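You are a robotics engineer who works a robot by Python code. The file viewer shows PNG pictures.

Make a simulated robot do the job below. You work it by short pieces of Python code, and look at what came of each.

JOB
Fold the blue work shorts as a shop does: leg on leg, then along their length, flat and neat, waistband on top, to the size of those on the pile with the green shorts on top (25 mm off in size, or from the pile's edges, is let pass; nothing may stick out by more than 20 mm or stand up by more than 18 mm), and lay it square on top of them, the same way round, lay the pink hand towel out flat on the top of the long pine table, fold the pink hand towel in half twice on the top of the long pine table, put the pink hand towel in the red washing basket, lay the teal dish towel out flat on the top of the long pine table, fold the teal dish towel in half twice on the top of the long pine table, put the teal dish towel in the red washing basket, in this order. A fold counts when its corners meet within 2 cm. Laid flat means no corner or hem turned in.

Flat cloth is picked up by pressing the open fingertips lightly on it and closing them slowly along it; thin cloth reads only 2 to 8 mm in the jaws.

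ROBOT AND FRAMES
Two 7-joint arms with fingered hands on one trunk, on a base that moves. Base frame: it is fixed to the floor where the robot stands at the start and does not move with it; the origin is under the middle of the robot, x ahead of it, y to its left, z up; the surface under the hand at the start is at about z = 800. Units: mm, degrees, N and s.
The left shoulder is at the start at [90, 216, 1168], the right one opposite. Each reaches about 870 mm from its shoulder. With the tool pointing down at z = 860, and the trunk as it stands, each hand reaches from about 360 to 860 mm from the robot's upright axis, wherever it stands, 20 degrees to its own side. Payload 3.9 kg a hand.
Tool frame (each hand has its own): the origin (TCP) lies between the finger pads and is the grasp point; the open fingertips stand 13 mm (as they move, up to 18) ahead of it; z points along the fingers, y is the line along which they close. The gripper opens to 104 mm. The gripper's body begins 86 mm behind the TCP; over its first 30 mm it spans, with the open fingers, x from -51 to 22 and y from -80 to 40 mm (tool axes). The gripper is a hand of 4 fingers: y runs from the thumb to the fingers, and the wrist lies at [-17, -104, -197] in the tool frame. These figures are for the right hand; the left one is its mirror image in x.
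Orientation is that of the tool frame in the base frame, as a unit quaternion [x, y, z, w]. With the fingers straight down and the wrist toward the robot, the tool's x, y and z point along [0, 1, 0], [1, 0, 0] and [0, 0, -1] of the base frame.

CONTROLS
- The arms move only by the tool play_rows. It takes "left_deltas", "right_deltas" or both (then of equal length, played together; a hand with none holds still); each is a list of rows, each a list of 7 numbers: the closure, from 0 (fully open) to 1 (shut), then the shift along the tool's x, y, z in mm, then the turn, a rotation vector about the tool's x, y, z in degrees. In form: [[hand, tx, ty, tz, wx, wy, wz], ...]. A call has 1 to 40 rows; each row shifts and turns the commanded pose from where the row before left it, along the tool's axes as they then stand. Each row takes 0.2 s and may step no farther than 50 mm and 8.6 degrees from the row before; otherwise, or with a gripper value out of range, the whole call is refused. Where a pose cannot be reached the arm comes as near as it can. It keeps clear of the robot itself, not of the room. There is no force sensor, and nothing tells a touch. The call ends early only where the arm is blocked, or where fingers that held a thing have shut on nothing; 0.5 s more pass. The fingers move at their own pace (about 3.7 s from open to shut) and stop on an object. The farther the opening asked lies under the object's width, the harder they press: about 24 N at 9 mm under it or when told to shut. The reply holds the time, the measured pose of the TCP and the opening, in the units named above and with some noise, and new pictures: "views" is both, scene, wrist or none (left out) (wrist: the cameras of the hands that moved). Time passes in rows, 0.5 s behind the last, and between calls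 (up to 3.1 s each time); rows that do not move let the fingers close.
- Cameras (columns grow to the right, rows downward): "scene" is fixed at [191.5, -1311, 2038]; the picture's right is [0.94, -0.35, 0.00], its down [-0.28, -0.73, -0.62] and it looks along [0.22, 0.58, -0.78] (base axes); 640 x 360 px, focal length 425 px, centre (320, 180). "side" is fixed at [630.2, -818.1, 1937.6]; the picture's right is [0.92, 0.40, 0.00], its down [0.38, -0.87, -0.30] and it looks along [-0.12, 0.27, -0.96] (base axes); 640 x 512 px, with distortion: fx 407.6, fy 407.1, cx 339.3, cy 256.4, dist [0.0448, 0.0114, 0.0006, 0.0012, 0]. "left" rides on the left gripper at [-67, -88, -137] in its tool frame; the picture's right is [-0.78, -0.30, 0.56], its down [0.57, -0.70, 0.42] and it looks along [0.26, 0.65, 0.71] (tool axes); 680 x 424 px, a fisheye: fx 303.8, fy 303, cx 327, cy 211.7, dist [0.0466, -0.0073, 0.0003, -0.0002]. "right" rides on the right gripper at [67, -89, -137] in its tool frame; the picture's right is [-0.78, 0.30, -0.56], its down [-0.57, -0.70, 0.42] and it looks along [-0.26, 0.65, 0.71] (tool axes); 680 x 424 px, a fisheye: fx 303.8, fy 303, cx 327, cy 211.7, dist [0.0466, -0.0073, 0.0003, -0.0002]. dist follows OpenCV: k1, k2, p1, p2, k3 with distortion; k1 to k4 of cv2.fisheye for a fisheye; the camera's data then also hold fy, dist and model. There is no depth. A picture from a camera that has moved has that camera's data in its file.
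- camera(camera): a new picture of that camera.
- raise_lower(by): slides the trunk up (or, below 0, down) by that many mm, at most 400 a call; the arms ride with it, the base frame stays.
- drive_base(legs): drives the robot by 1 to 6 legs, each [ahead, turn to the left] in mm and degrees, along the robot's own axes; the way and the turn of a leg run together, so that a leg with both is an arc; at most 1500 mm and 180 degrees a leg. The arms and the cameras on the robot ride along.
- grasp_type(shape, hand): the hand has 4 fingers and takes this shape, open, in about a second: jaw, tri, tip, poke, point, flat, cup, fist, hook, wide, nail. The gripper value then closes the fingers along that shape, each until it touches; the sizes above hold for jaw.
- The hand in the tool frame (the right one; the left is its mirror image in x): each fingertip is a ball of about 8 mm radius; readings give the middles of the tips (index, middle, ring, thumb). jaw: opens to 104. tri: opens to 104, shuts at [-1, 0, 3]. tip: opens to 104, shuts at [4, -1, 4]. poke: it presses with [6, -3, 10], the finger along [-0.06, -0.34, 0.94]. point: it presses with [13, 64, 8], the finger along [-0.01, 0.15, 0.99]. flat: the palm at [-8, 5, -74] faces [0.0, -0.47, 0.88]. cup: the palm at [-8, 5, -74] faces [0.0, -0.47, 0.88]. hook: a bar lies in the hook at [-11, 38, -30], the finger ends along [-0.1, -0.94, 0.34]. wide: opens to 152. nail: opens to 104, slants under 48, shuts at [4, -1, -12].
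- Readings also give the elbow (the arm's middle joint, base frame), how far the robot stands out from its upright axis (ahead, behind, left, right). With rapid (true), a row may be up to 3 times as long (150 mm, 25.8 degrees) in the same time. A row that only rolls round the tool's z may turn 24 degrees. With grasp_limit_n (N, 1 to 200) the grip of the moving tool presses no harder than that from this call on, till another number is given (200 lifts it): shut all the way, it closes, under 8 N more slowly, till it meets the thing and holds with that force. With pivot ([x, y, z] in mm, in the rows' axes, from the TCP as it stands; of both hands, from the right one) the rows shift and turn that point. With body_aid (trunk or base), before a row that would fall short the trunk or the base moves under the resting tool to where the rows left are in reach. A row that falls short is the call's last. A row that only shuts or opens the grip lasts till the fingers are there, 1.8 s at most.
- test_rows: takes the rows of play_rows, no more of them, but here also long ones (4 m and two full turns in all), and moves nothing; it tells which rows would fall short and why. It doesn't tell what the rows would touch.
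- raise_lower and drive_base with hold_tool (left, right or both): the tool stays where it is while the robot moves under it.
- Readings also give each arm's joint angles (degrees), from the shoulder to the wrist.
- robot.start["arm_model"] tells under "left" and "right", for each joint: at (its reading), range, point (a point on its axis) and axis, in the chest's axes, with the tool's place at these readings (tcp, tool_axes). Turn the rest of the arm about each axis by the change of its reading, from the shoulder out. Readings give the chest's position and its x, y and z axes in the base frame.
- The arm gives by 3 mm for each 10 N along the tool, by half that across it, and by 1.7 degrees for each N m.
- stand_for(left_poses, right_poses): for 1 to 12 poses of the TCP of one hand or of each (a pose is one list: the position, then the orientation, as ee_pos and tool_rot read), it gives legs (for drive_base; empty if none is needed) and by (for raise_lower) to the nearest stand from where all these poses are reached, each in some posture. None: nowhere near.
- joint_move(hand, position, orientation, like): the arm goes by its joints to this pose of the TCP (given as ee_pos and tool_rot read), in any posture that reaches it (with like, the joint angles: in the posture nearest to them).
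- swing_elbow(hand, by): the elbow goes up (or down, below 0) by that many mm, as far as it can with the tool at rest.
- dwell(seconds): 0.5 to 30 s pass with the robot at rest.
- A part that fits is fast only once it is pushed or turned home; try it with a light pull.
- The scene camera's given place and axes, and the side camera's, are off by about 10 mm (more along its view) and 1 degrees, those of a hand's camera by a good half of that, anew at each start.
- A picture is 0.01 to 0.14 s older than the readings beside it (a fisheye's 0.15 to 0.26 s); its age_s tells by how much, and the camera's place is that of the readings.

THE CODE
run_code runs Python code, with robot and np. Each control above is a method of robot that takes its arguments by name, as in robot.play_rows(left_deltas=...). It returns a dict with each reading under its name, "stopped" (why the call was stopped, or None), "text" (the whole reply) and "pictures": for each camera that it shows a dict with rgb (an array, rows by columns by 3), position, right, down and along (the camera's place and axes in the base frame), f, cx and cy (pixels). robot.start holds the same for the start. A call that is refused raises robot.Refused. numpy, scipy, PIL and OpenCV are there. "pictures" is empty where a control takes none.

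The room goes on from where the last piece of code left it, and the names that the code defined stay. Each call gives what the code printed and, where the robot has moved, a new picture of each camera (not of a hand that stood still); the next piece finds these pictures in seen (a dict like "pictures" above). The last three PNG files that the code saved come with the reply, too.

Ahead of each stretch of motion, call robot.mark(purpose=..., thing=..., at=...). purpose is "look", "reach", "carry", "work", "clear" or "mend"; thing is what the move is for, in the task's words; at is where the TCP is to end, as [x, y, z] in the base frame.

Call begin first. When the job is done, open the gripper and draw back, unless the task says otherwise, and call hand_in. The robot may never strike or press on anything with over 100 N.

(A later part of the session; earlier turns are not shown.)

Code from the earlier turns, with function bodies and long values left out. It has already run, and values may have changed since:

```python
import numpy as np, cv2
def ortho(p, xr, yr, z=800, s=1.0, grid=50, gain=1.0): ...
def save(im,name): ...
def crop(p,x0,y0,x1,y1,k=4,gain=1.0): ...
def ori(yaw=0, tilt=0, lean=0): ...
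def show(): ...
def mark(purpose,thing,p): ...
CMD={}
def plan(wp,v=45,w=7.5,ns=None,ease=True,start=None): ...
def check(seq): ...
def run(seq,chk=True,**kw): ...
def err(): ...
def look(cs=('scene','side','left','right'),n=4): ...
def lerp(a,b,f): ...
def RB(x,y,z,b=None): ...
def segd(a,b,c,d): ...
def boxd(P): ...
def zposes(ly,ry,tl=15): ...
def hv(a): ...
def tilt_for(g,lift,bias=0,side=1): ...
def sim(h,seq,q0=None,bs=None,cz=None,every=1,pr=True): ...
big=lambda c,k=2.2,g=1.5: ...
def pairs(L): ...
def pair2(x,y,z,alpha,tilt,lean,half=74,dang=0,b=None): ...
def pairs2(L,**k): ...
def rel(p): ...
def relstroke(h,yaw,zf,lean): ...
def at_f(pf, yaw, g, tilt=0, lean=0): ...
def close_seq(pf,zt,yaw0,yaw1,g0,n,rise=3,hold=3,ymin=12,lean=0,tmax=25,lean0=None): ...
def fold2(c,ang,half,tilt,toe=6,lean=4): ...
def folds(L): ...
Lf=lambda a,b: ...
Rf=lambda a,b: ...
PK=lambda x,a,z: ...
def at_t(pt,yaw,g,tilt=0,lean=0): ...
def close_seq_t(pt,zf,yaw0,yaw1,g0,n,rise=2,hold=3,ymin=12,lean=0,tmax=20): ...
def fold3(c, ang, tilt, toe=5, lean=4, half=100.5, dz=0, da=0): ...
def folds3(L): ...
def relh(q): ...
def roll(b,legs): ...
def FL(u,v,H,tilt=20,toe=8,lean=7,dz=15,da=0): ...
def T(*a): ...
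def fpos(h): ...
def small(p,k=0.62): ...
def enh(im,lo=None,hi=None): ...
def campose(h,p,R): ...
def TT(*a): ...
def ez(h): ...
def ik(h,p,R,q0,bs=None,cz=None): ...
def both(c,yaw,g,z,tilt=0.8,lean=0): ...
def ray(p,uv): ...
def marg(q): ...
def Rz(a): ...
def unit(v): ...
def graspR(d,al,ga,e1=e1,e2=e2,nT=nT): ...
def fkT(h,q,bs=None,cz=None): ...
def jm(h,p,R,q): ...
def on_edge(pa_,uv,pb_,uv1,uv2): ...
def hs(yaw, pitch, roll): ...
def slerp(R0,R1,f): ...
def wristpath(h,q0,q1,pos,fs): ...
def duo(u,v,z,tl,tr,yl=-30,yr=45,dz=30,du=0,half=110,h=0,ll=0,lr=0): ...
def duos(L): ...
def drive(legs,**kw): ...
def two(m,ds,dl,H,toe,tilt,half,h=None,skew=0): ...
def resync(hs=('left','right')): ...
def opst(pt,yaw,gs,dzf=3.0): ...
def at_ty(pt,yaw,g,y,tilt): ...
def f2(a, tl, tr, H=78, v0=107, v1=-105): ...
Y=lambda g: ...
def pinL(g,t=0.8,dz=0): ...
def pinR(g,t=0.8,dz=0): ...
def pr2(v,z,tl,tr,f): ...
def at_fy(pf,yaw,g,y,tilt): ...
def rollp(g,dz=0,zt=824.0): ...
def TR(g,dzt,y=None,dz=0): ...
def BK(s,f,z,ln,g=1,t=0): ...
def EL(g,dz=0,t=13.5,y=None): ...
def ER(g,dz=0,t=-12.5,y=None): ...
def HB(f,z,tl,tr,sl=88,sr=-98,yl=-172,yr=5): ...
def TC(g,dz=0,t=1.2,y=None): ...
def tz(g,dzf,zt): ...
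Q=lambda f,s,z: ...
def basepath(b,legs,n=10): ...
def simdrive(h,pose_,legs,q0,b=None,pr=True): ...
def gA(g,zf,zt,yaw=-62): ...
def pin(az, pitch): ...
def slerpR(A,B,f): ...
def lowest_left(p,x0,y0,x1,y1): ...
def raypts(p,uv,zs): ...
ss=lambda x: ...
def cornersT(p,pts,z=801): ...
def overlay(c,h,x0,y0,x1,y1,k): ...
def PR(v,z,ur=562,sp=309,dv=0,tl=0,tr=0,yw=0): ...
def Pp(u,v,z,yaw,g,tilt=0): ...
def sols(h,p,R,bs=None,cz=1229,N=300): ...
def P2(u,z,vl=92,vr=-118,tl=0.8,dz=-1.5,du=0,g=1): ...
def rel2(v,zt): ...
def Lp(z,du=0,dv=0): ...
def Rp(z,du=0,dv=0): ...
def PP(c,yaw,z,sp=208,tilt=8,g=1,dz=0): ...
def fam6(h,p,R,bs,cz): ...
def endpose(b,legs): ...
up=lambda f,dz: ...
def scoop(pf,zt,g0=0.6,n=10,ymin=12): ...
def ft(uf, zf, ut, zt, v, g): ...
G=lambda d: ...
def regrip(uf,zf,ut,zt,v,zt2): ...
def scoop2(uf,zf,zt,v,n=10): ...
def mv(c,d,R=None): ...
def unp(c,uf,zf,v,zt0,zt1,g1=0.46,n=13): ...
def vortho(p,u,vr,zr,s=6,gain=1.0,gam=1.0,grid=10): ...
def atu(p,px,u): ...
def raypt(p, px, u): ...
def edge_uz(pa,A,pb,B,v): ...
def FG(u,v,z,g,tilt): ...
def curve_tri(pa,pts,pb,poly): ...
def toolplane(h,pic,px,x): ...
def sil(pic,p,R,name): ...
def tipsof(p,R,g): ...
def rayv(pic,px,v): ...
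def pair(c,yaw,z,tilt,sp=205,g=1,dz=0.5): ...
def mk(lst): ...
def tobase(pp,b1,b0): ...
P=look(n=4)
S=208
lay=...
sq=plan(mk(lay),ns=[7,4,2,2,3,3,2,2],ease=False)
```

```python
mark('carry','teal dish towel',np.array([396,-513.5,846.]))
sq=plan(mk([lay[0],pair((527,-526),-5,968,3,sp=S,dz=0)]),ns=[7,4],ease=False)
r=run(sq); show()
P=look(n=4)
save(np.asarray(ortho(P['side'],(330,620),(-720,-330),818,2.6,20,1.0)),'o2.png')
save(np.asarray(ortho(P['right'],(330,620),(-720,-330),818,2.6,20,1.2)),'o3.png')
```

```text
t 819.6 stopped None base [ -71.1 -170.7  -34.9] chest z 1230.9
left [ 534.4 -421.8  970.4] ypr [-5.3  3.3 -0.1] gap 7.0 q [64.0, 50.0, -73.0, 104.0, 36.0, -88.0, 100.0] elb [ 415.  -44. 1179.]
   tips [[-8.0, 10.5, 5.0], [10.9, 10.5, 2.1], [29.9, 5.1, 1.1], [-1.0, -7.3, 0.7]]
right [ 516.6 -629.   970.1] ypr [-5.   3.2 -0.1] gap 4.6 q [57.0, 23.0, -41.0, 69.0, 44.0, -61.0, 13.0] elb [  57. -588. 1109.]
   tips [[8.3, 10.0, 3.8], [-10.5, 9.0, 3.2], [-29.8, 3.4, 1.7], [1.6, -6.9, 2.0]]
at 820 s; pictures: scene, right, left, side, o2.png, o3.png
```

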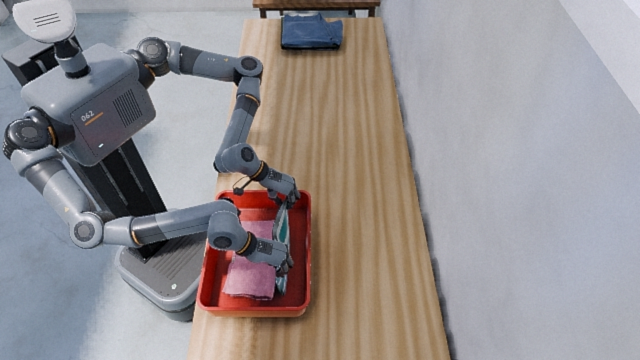

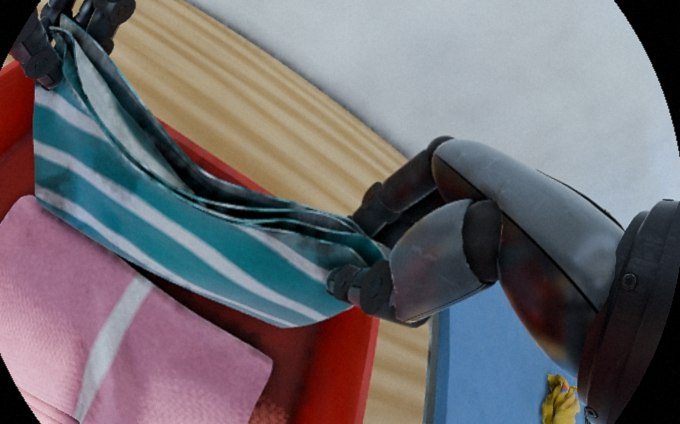

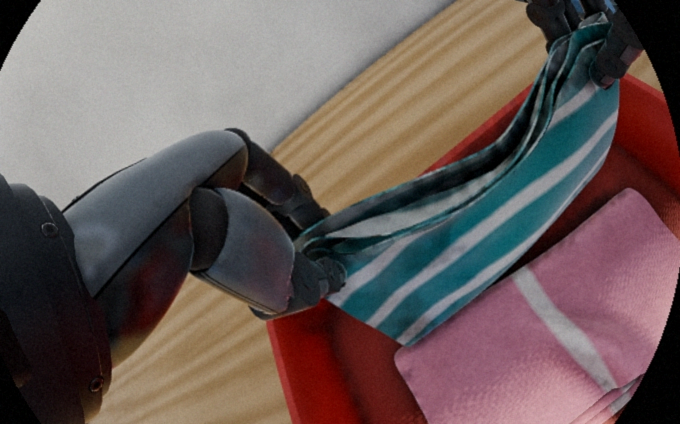

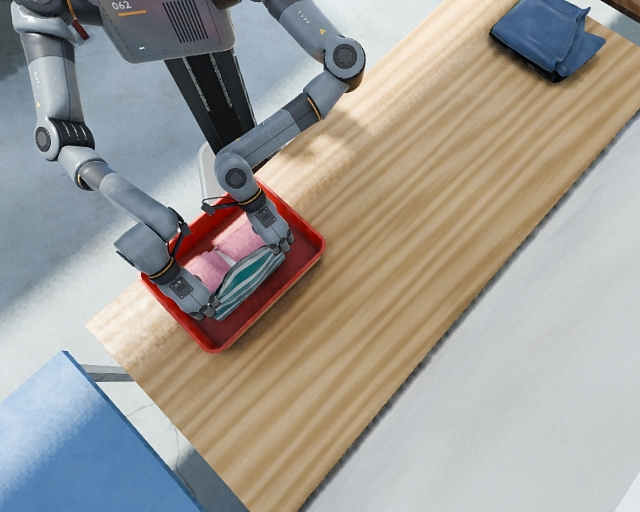

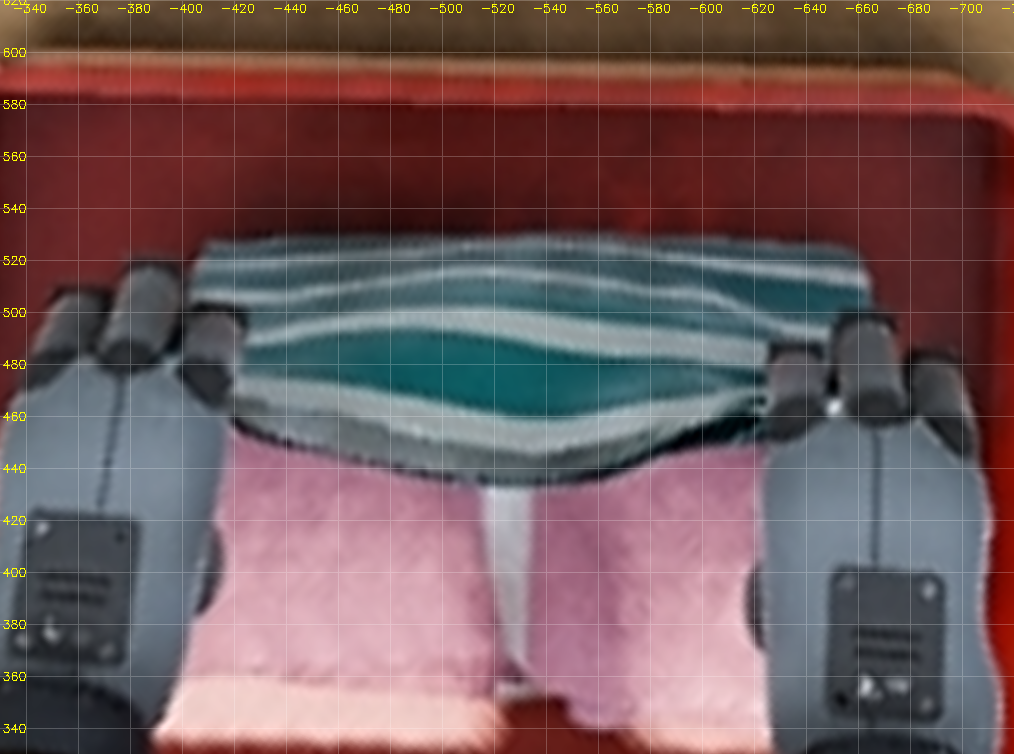

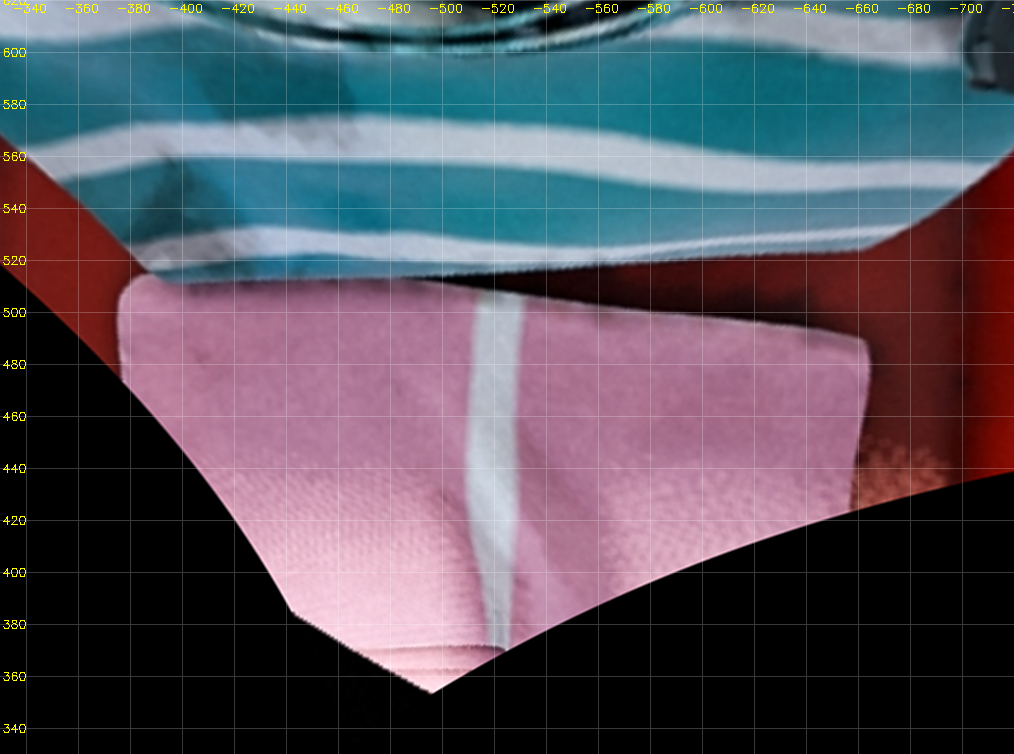

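```python
lay2=[pair((530,-525),-8,956,3,sp=S,dz=0),pair((518,-524),-7.5,945,4,sp=S,dz=0),pair((486,-522),-6,933,6,sp=S,dz=0),
     pair((450,-519),-5,909,8,sp=S,dz=0),pair((420,-517),-4.5,879,10,sp=S,dz=0),pair((402,-516),-4,856,11,sp=S,dz=0),pair((395,-515.5),-3.5,844,11,sp=S,dz=0)]
sq=plan(mk(lay2),ns=[2,2,2,3,3,2,2],ease=False)
r=run(sq); show(); err()
P=look(n=4)
save(np.asarray(ortho(P['side'],(330,620),(-720,-330),830,2.6,20,1.0)),'o2.png')
save(crop(P['scene'],190,180,330,320,7,1.0),'c.png')
```

```text
t 824.2 stopped None base [ -71.1 -170.7  -34.9] chest z 1231.0
left [ 400.3 -410.8  846.7] ypr [-3.8 11.   0. ] gap 7.0 q [53.0, 38.0, -89.0, 109.0, 13.0, -98.0, 122.0] elb [ 382.  -67. 1098.]
   tips [[-8.0, 10.5, 5.0], [10.9, 10.5, 2.1], [29.9, 5.1, 1.1], [-1.0, -7.3, 0.7]]
right [ 388.3 -619.1  846.9] ypr [-3.8 11.1 -0.1] gap 4.6 q [25.0, 36.0, -40.0, 96.0, 31.0, -44.0, 17.0] elb [-101. -594. 1022.]
   tips [[8.3, 10.0, 3.8], [-10.5, 9.0, 3.2], [-29.8, 3.4, 1.7], [1.6, -6.9, 2.0]]
left cmd [ 401.3 -411.7  844. ] g 1.00 err [-1.   0.9  2.7] rot [-0.  -0.   0.3] gap 7.0 
    tipsT [[411.0, -419.6, 843.8], [411.7, -400.7, 846.7], [407.5, -381.4, 846.6], [393.2, -411.4, 844.6]] 
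    tool [[-8.0, 10.5, 5.0], [10.9, 10.5, 2.1], [29.9, 5.1, 1.1], [-1.0, -7.3, 0.7]]
right cmd [ 388.7 -619.3  844. ] g 1.00 err [-0.3  0.2  2.9] rot [-0.1 -0.2  0.3] gap 4.6 
    tipsT [[399.4, -611.5, 845.1], [397.1, -630.2, 845.5], [390.0, -649.1, 845.9], [382.1, -617.1, 843.6]] 
    tool [[8.3, 10.0, 3.8], [-10.5, 9.0, 3.2], [-29.8, 3.4, 1.7], [1.6, -6.9, 2.0]]
at 832 s; pictures: scene, right, left, side, o2.png, c.png
```

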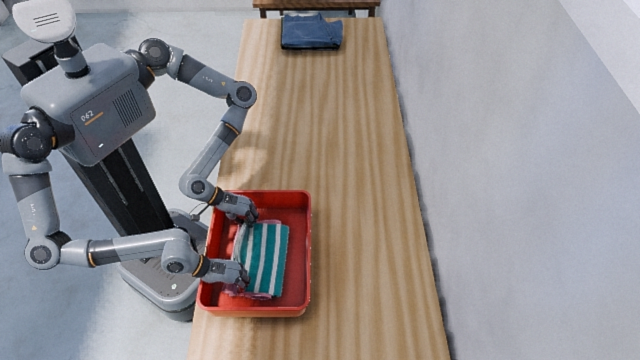

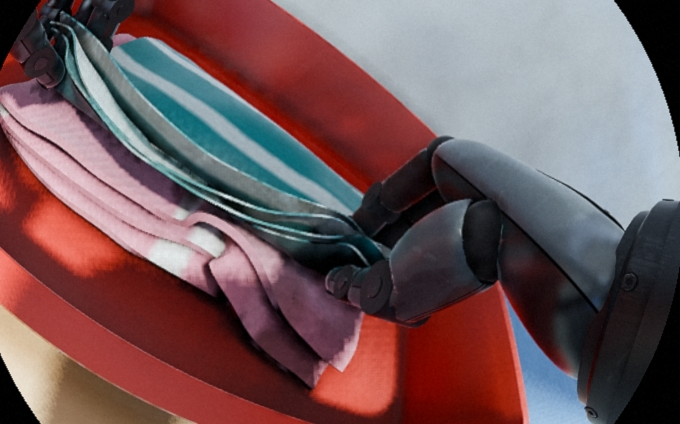

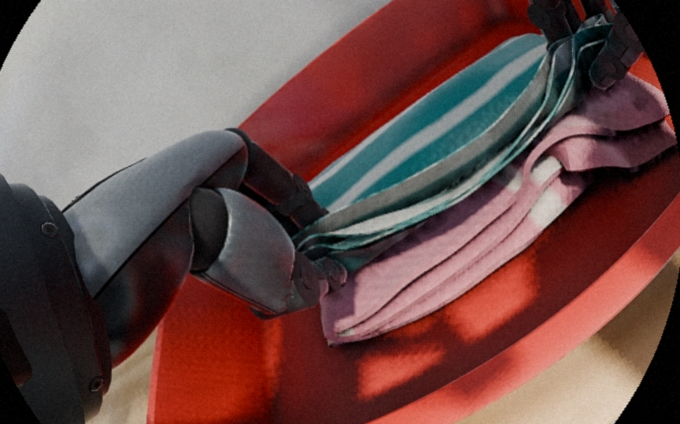

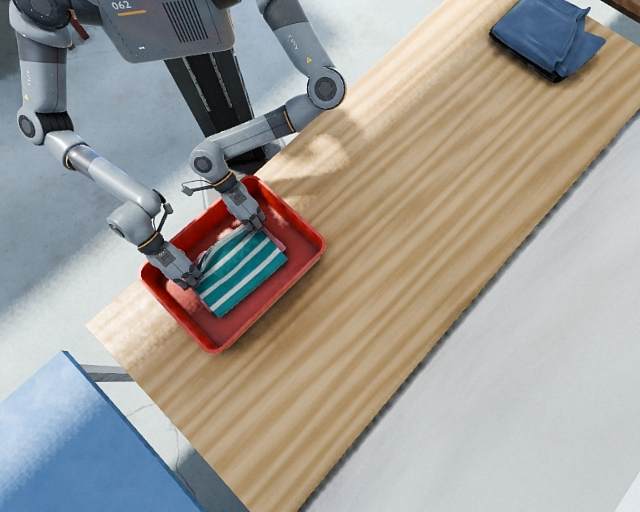

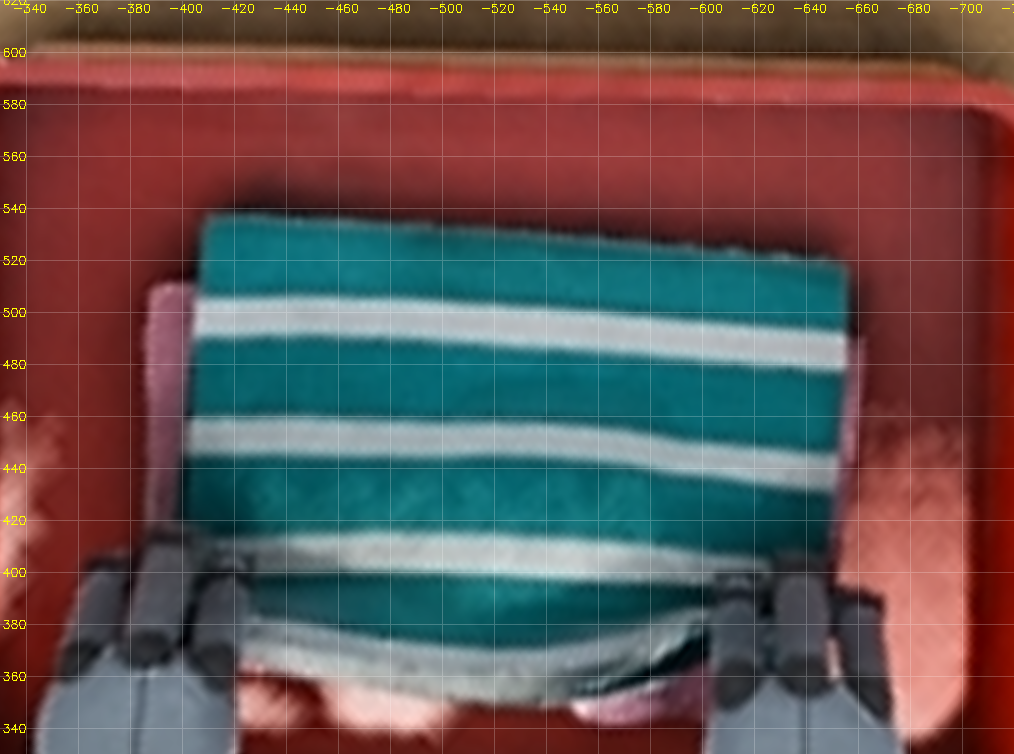

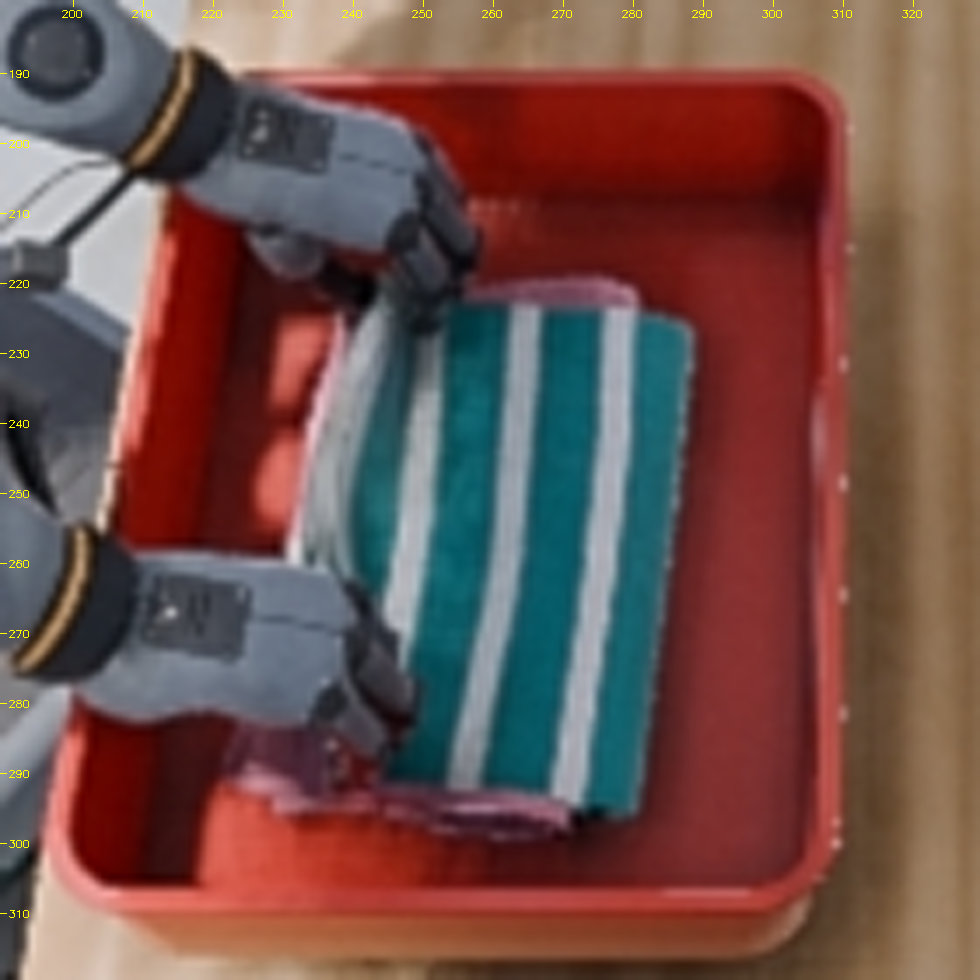

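```python
mark('clear','teal dish towel',np.array([372,-515,845.]))
f0={h:CMD[h][0]+CMD[h][1]@[0,10,3.8] for h in ('left','right')}
gs=[.955,.91,.865,.82,.775,.73,.685,.64,.595,.55,.52,.52]
wp={h:[] for h in f0}
for i,g in enumerate(gs):
    t=11-9*min(1,(i+1)/9); gl=gs[max(i-1,0)] if i>0 else 1
    y=max(10,60-51*(g+gl)/2)
    for h in f0: wp[h].append(at_fy(f0[h]+[0,0,-min(3,1.5*(i+1))],-3.5,g,y,t))
sq=plan(wp,ns=[1]*len(gs),ease=False)
r=run(sq); show(); err()
P=look(n=4)
save(np.asarray(ortho(P['side'],(300,560),(-700,-350),832,3,20,1.0)),'o2.png')
save(crop(P['right'],0,0,200,200,5,1.5),'r.png'); save(crop(P['left'],480,0,680,200,5,2.0),'l.png')
```

```text
t 835.8 stopped None base [ -71.1 -170.7  -34.9] chest z 1231.5
left [ 377.8 -409.   844.5] ypr [-3.5  1.9 -0. ] gap 48.1 q [52.0, 39.0, -85.0, 112.0, 21.0, -97.0, 121.0] elb [ 383.  -61. 1098.]
   tips [[-9.9, 32.1, 3.4], [10.8, 32.2, 3.6], [31.6, 32.3, 0.0], [0.1, -33.4, 3.2]]
right [ 365.4 -617.5  844.3] ypr [-3.5  2.1 -0.3] gap 49.3 q [27.0, 38.0, -42.0, 98.0, 36.0, -54.0, 17.0] elb [ -97. -605. 1034.]
   tips [[10.5, 32.9, 4.1], [-11.2, 33.3, 3.3], [-32.3, 33.1, 1.0], [0.2, -33.2, 3.3]]
left cmd [ 378.3 -410.3  841.8] g 0.52 err [-0.6  1.3  2.7] rot [ 0.1 -0.   0. ] gap 48.1 
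    tipsT [[409.3, -420.8, 842.2], [410.7, -400.1, 842.0], [411.9, -379.4, 845.6], [344.6, -406.8, 840.2]] 
    tool [[-9.9, 32.1, 3.4], [10.8, 32.2, 3.6], [31.6, 32.3, 0.0], [0.1, -33.4, 3.2]]
right cmd [ 365.6 -617.9  841.8] g 0.52 err [-0.3  0.4  2.5] rot [-0.1 -0.3 -0. ] gap 49.3 
    tipsT [[399.0, -609.0, 841.4], [398.0, -630.7, 842.3], [396.4, -651.7, 844.7], [332.4, -615.3, 839.8]] 
    tool [[10.5, 32.9, 4.1], [-11.2, 33.3, 3.3], [-32.3, 33.1, 1.0], [0.2, -33.2, 3.3]]
at 836 s; pictures: scene, right, left, side, o2.png, r.png, l.png
```

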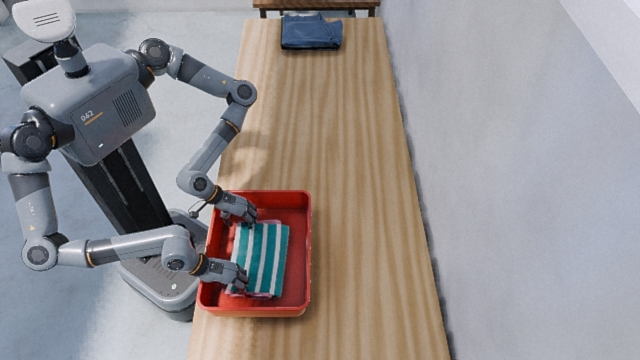

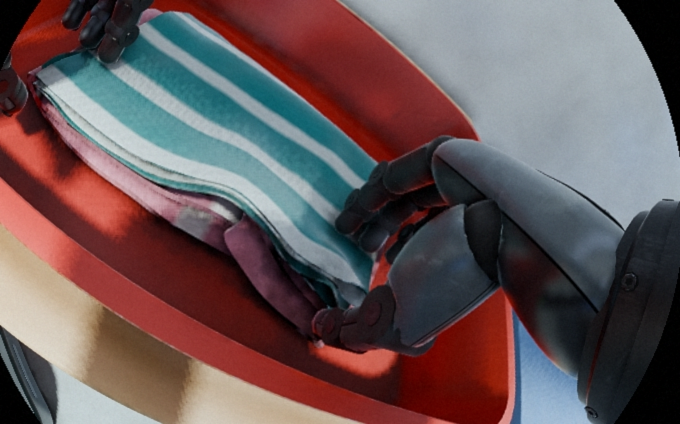

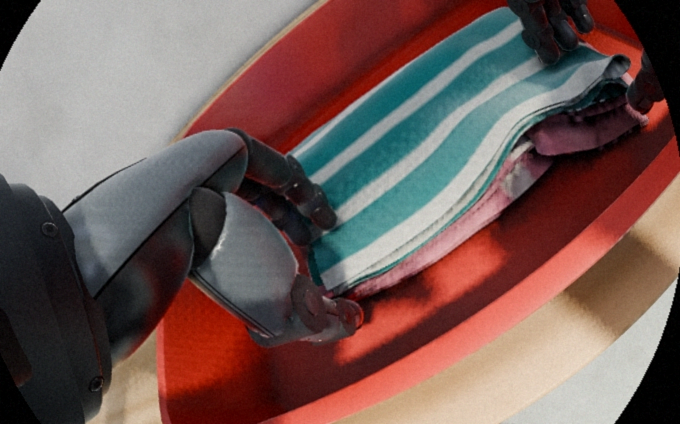

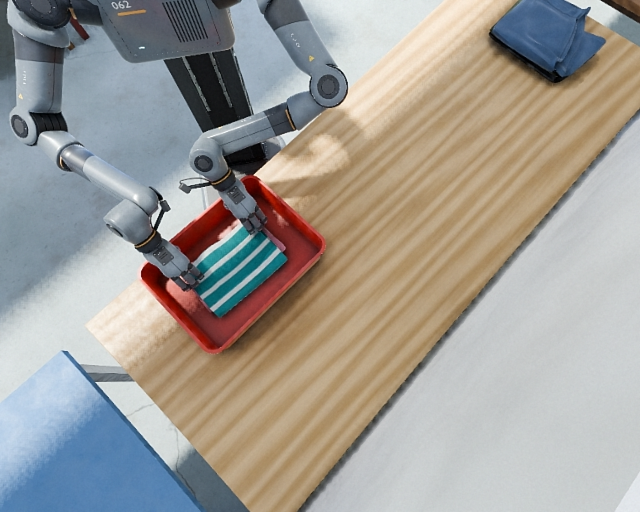

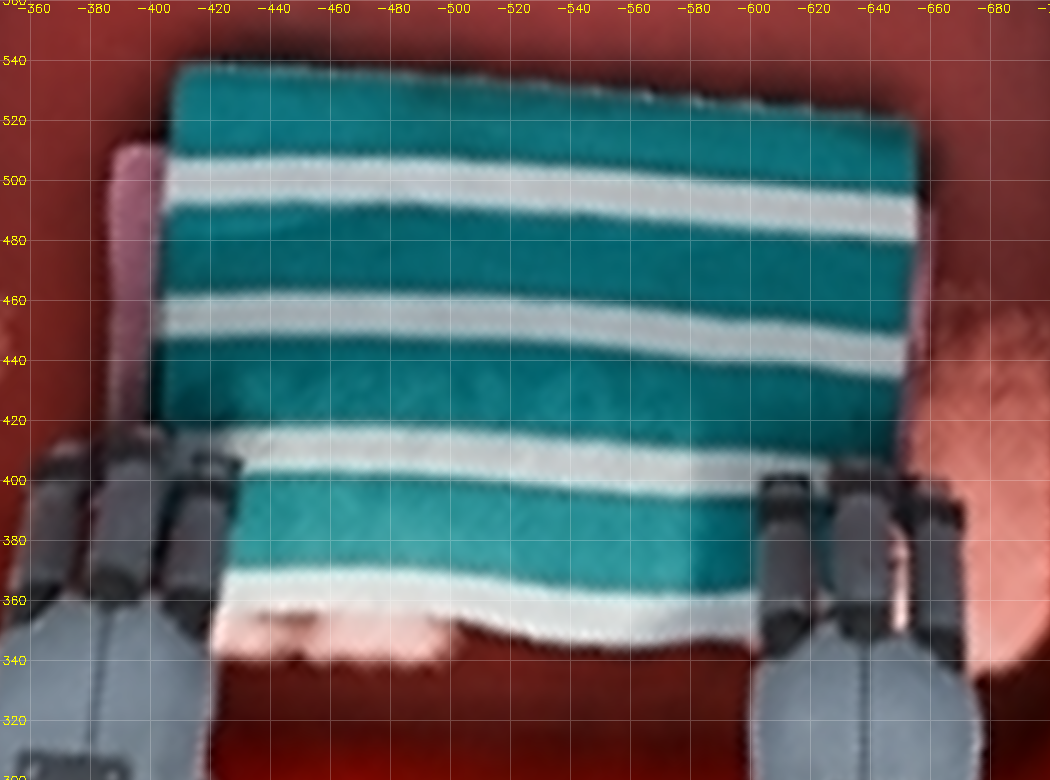

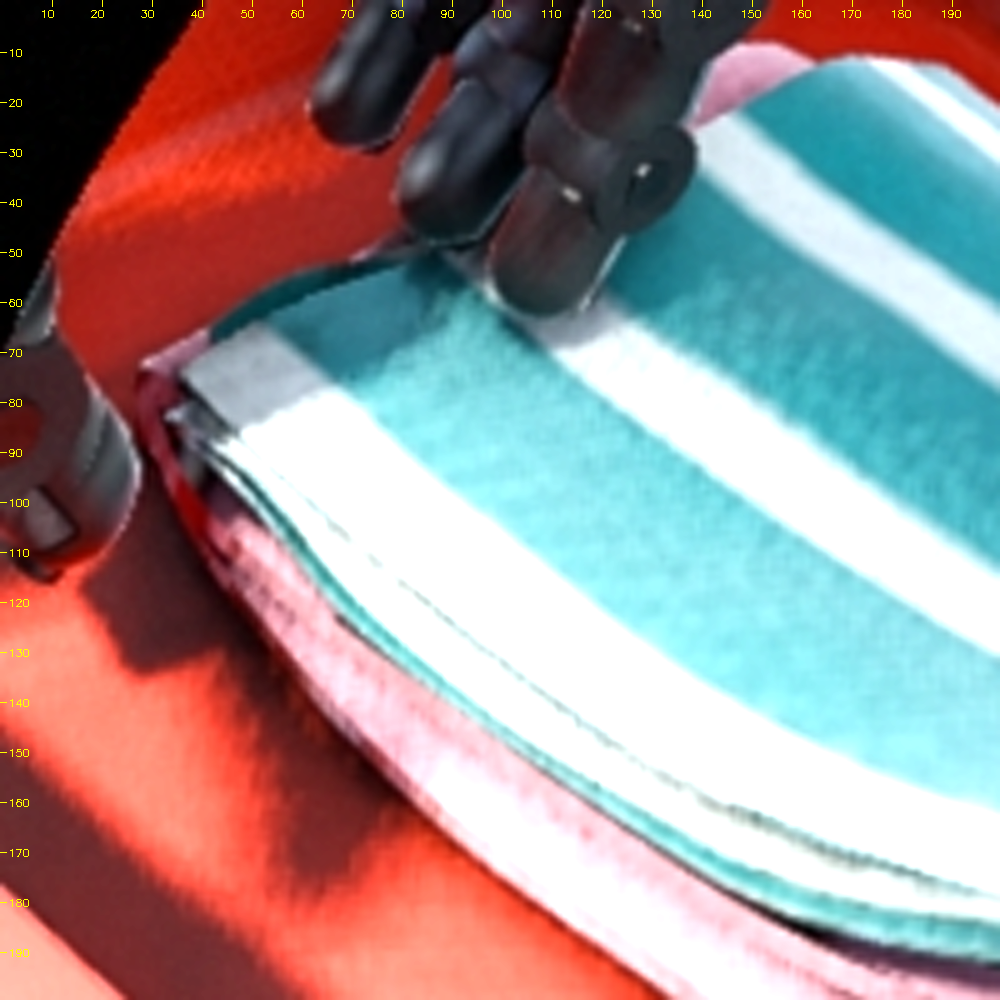

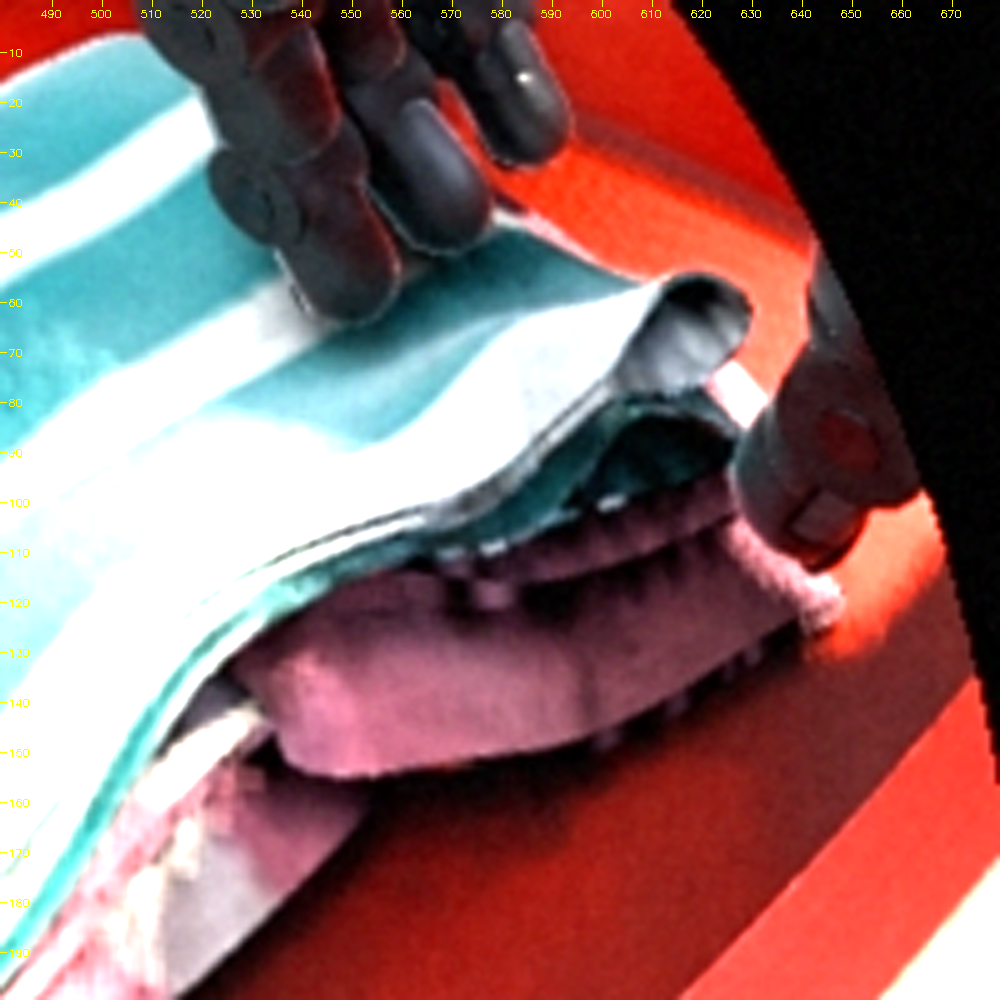

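```python
P=look(n=8)
save(crop(P['right'],20,50,110,140,11,1.0),'r.png'); save(crop(P['left'],290,220,410,320,9,1.3),'l.png')
save(np.asarray(ortho(P['right'],(335,440),(-480,-370),826,9,10,1.0)),'o.png')
```

```text
at 836 s; pictures: r.png, l.png, o.png
```

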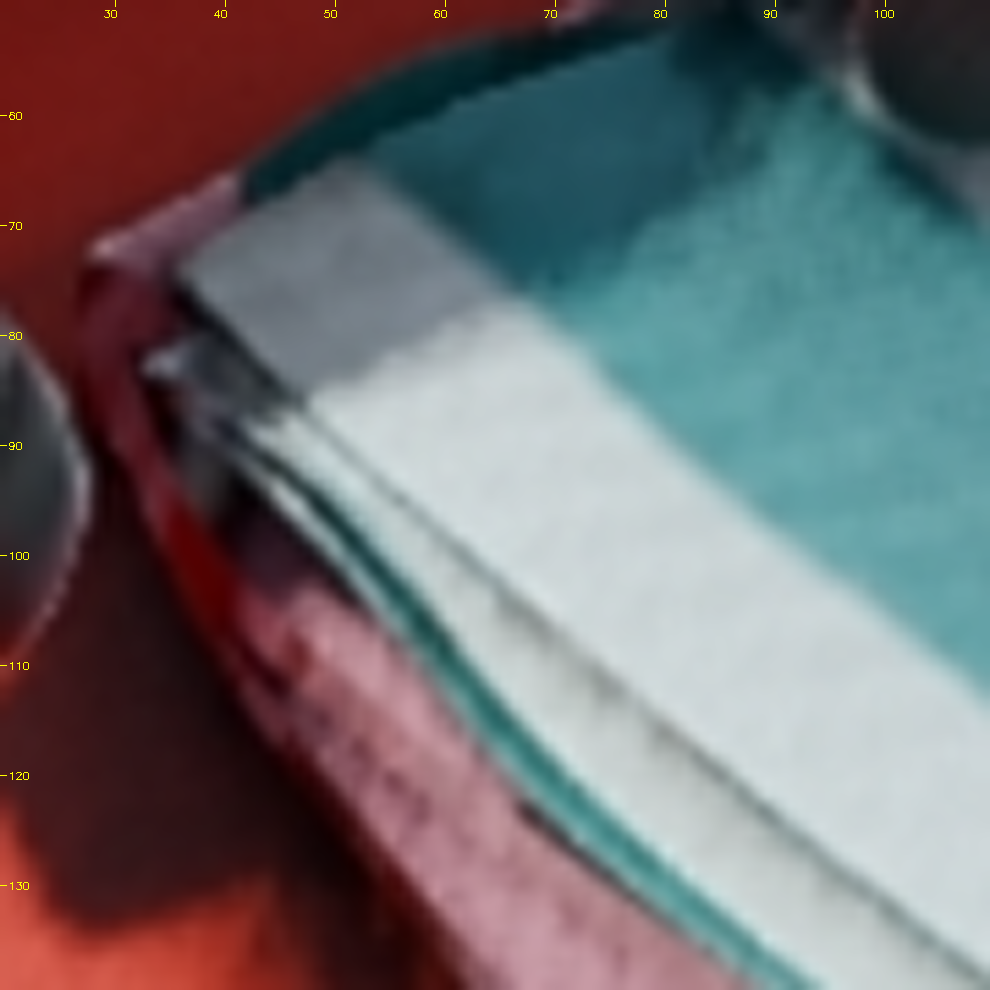

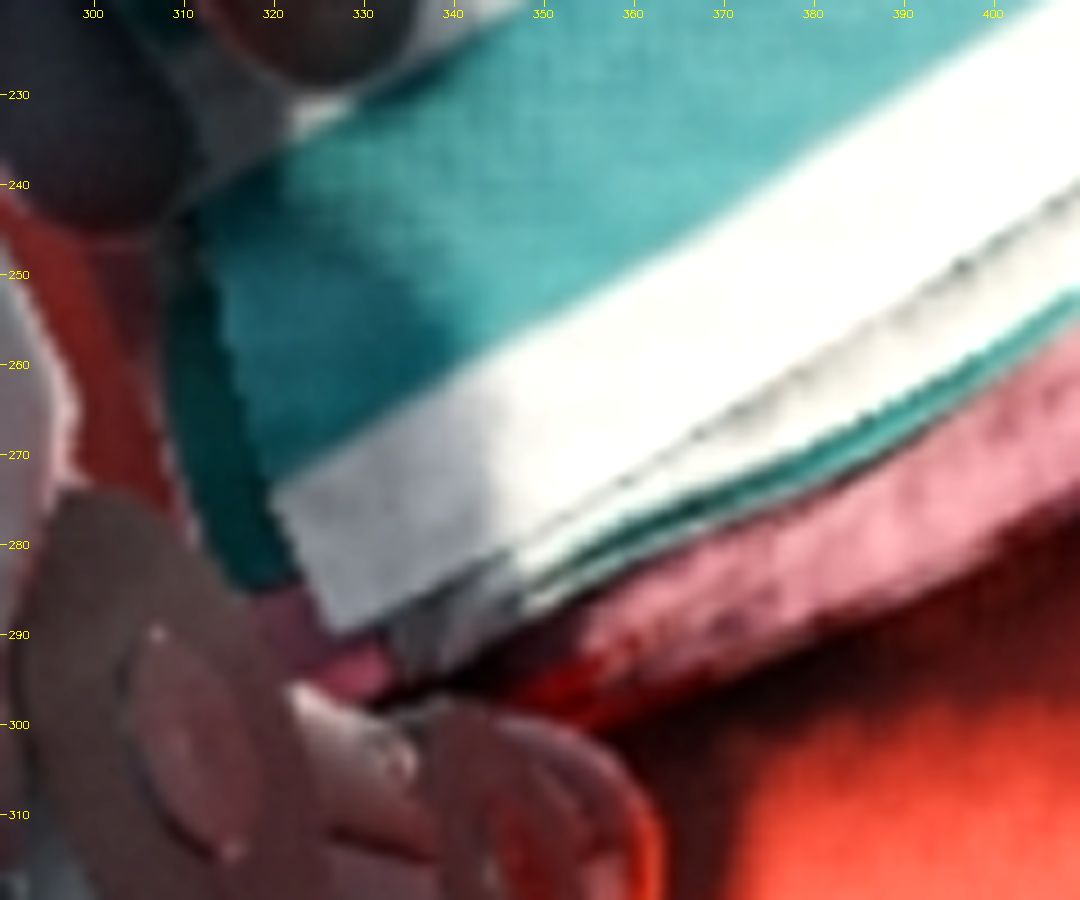

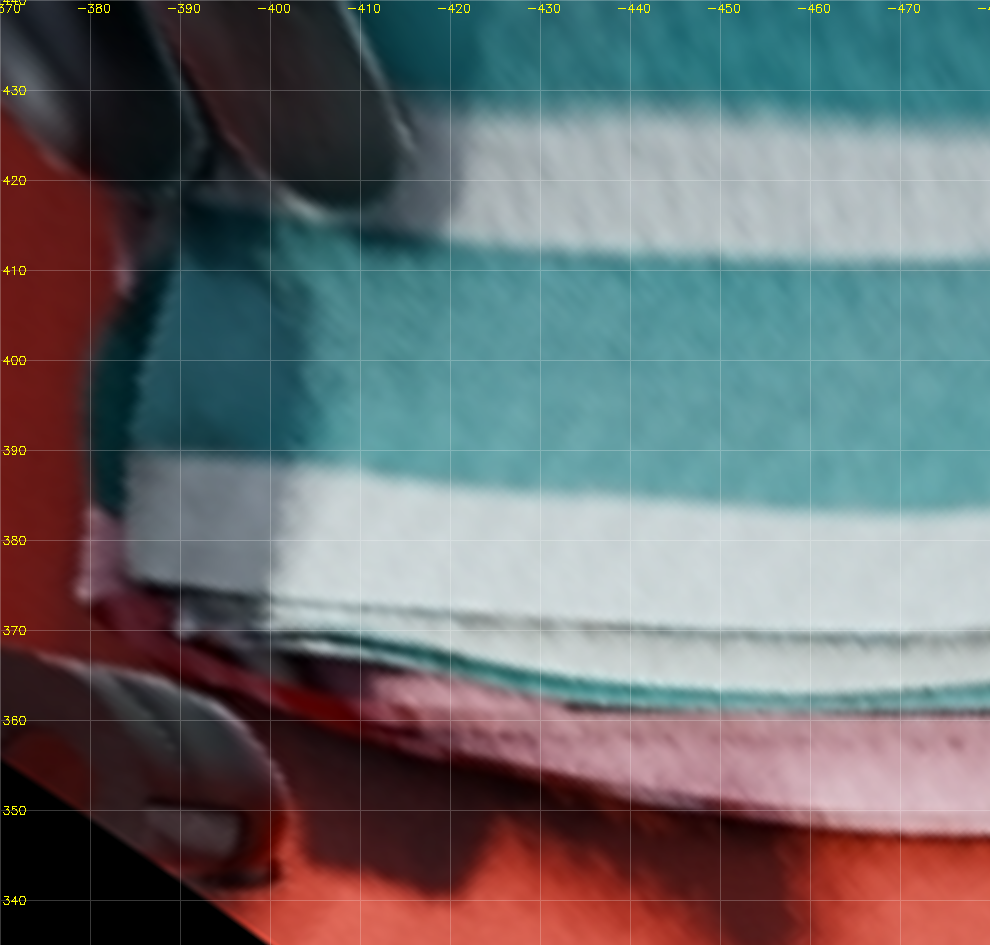

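```python
L,Rr_=P['left'],P['right']
C={}
for n,a,b in [('T',(326.5,290),(35.5,74)),('S',(335,294),(32.5,83)),('3',(339,296),(37,87.5)),('4',(316,286),(41.5,66.5))]:
    C[n]=TT((L,a),(Rr_,b)); print(n,C[n])
ks=list(C)
for i in range(4):
    for j in range(i+1,4): print(ks[i],ks[j],np.linalg.norm(C[ks[i]][0]-C[ks[j]][0]).round(1))
save(crop(L,300,265,370,315,15,1.8),'l.png'); save(crop(Rr_,22,55,72,110,18,1.6),'r.png')
save(np.asarray(ortho(L,(350,420),(-440,-370),826,13,10,1.4)),'o.png')
```

```text
T (array([ 362.7, -402.6,  843.1]), array([1.4, 1.4]))
S (array([ 357.9, -405.9,  841.7]), array([1.2, 1.2]))
3 (array([ 360.8, -404.5,  834.5]), array([2.1, 2.1]))
4 (array([ 372.9, -394.6,  837.8]), array([1.5, 1.5]))
T S 6.0
T 3 9.0
T 4 14.0
S 3 7.9
S 4 19.2
3 4 16.0
at 836 s; pictures: l.png, r.png, o.png
```

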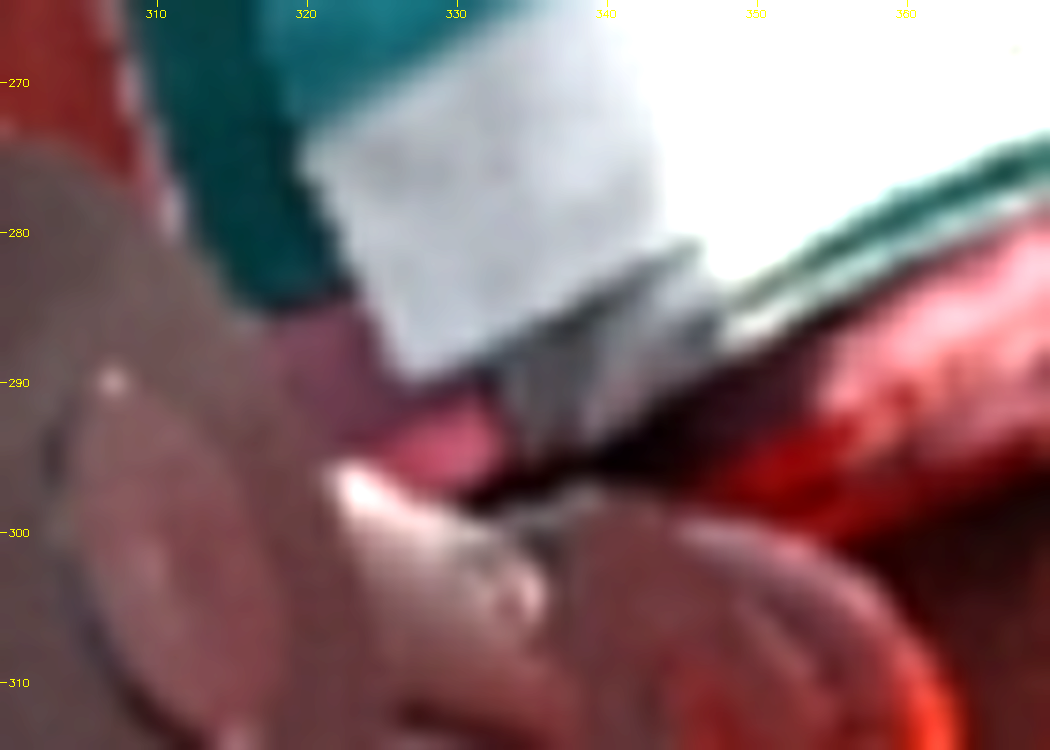

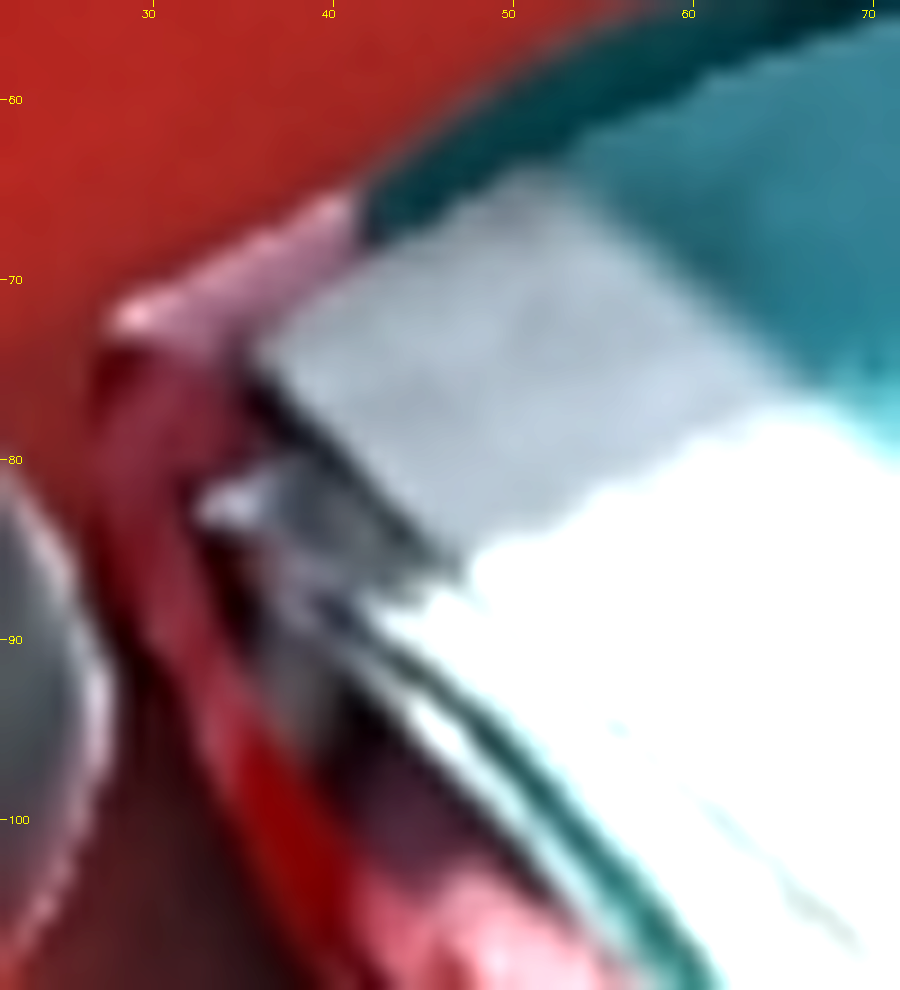

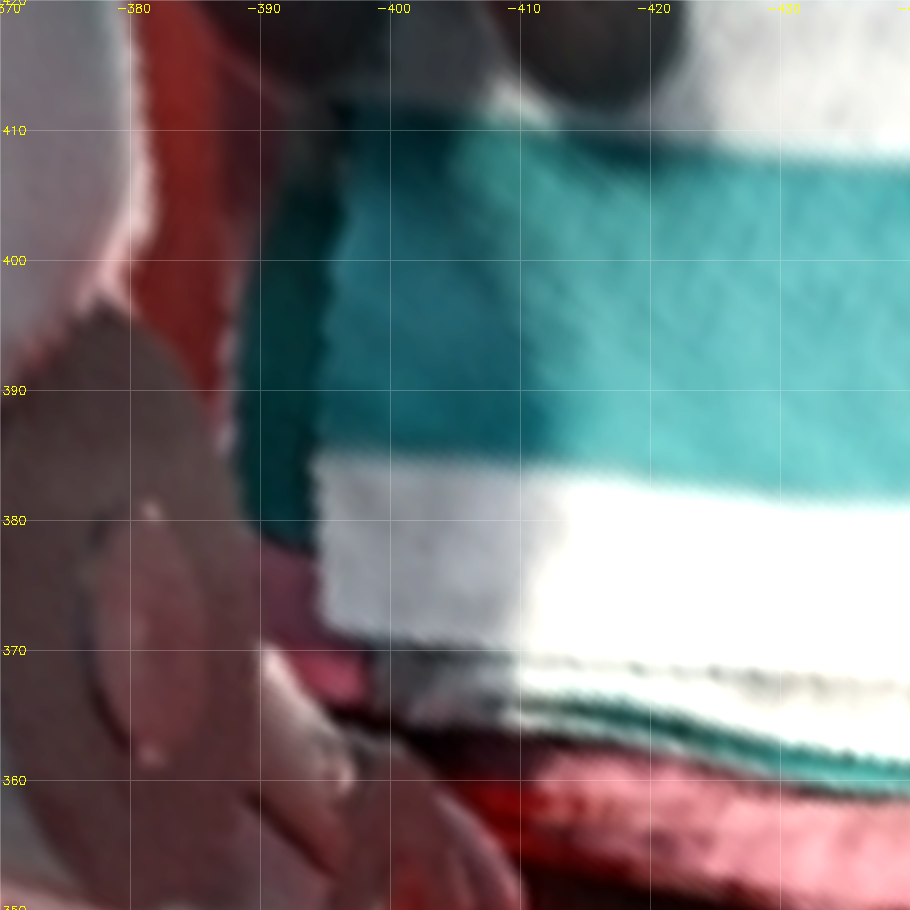

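```python
wp={h:[(CMD[h][0]+[6,0,22],CMD[h][1],0.5),(CMD[h][0]+[14,0,60],ori(-3.5,0,0),0.42)] for h in CMD}
mark('clear','teal dish towel',wp['left'][-1][0])
sq=plan(wp,ns=[2,3],ease=False); r=run(sq); show()
P=look(n=8); L,Rr_=P['left'],P['right']
save(np.asarray(ortho(L,(335,440),(-470,-365),834,9,10,1.2)),'o.png'); save(np.asarray(ortho(Rr_,(335,440),(-470,-365),834,9,10,1.0)),'o2.png')
save(np.asarray(ortho(P['side'],(300,560),(-700,-350),832,3,20,1.0)),'o3.png')
```

```text
t 837.4 stopped None base [ -71.1 -170.7  -34.9] chest z 1232.2
left [ 391.1 -409.3  904.6] ypr [-3.5 -0.2  0.1] gap 58.6 q [55.0, 43.0, -78.0, 117.0, 28.0, -100.0, 116.0] elb [ 396.  -54. 1123.]
   tips [[-9.7, 37.7, 3.6], [10.5, 37.7, 4.0], [33.5, 37.9, 0.5], [0.2, -38.9, 2.4]]
right [ 379.6 -616.9  904.2] ypr [-3.3  0.3  0.1] gap 58.0 q [33.0, 39.0, -40.0, 100.0, 41.0, -63.0, 18.0] elb [ -75. -618. 1054.]
   tips [[10.4, 37.3, 4.9], [-10.6, 36.6, 3.1], [-33.4, 38.0, 1.6], [-1.0, -37.7, 2.2]]
at 837 s; pictures: scene, right, left, side, o.png, o2.png, o3.png
```

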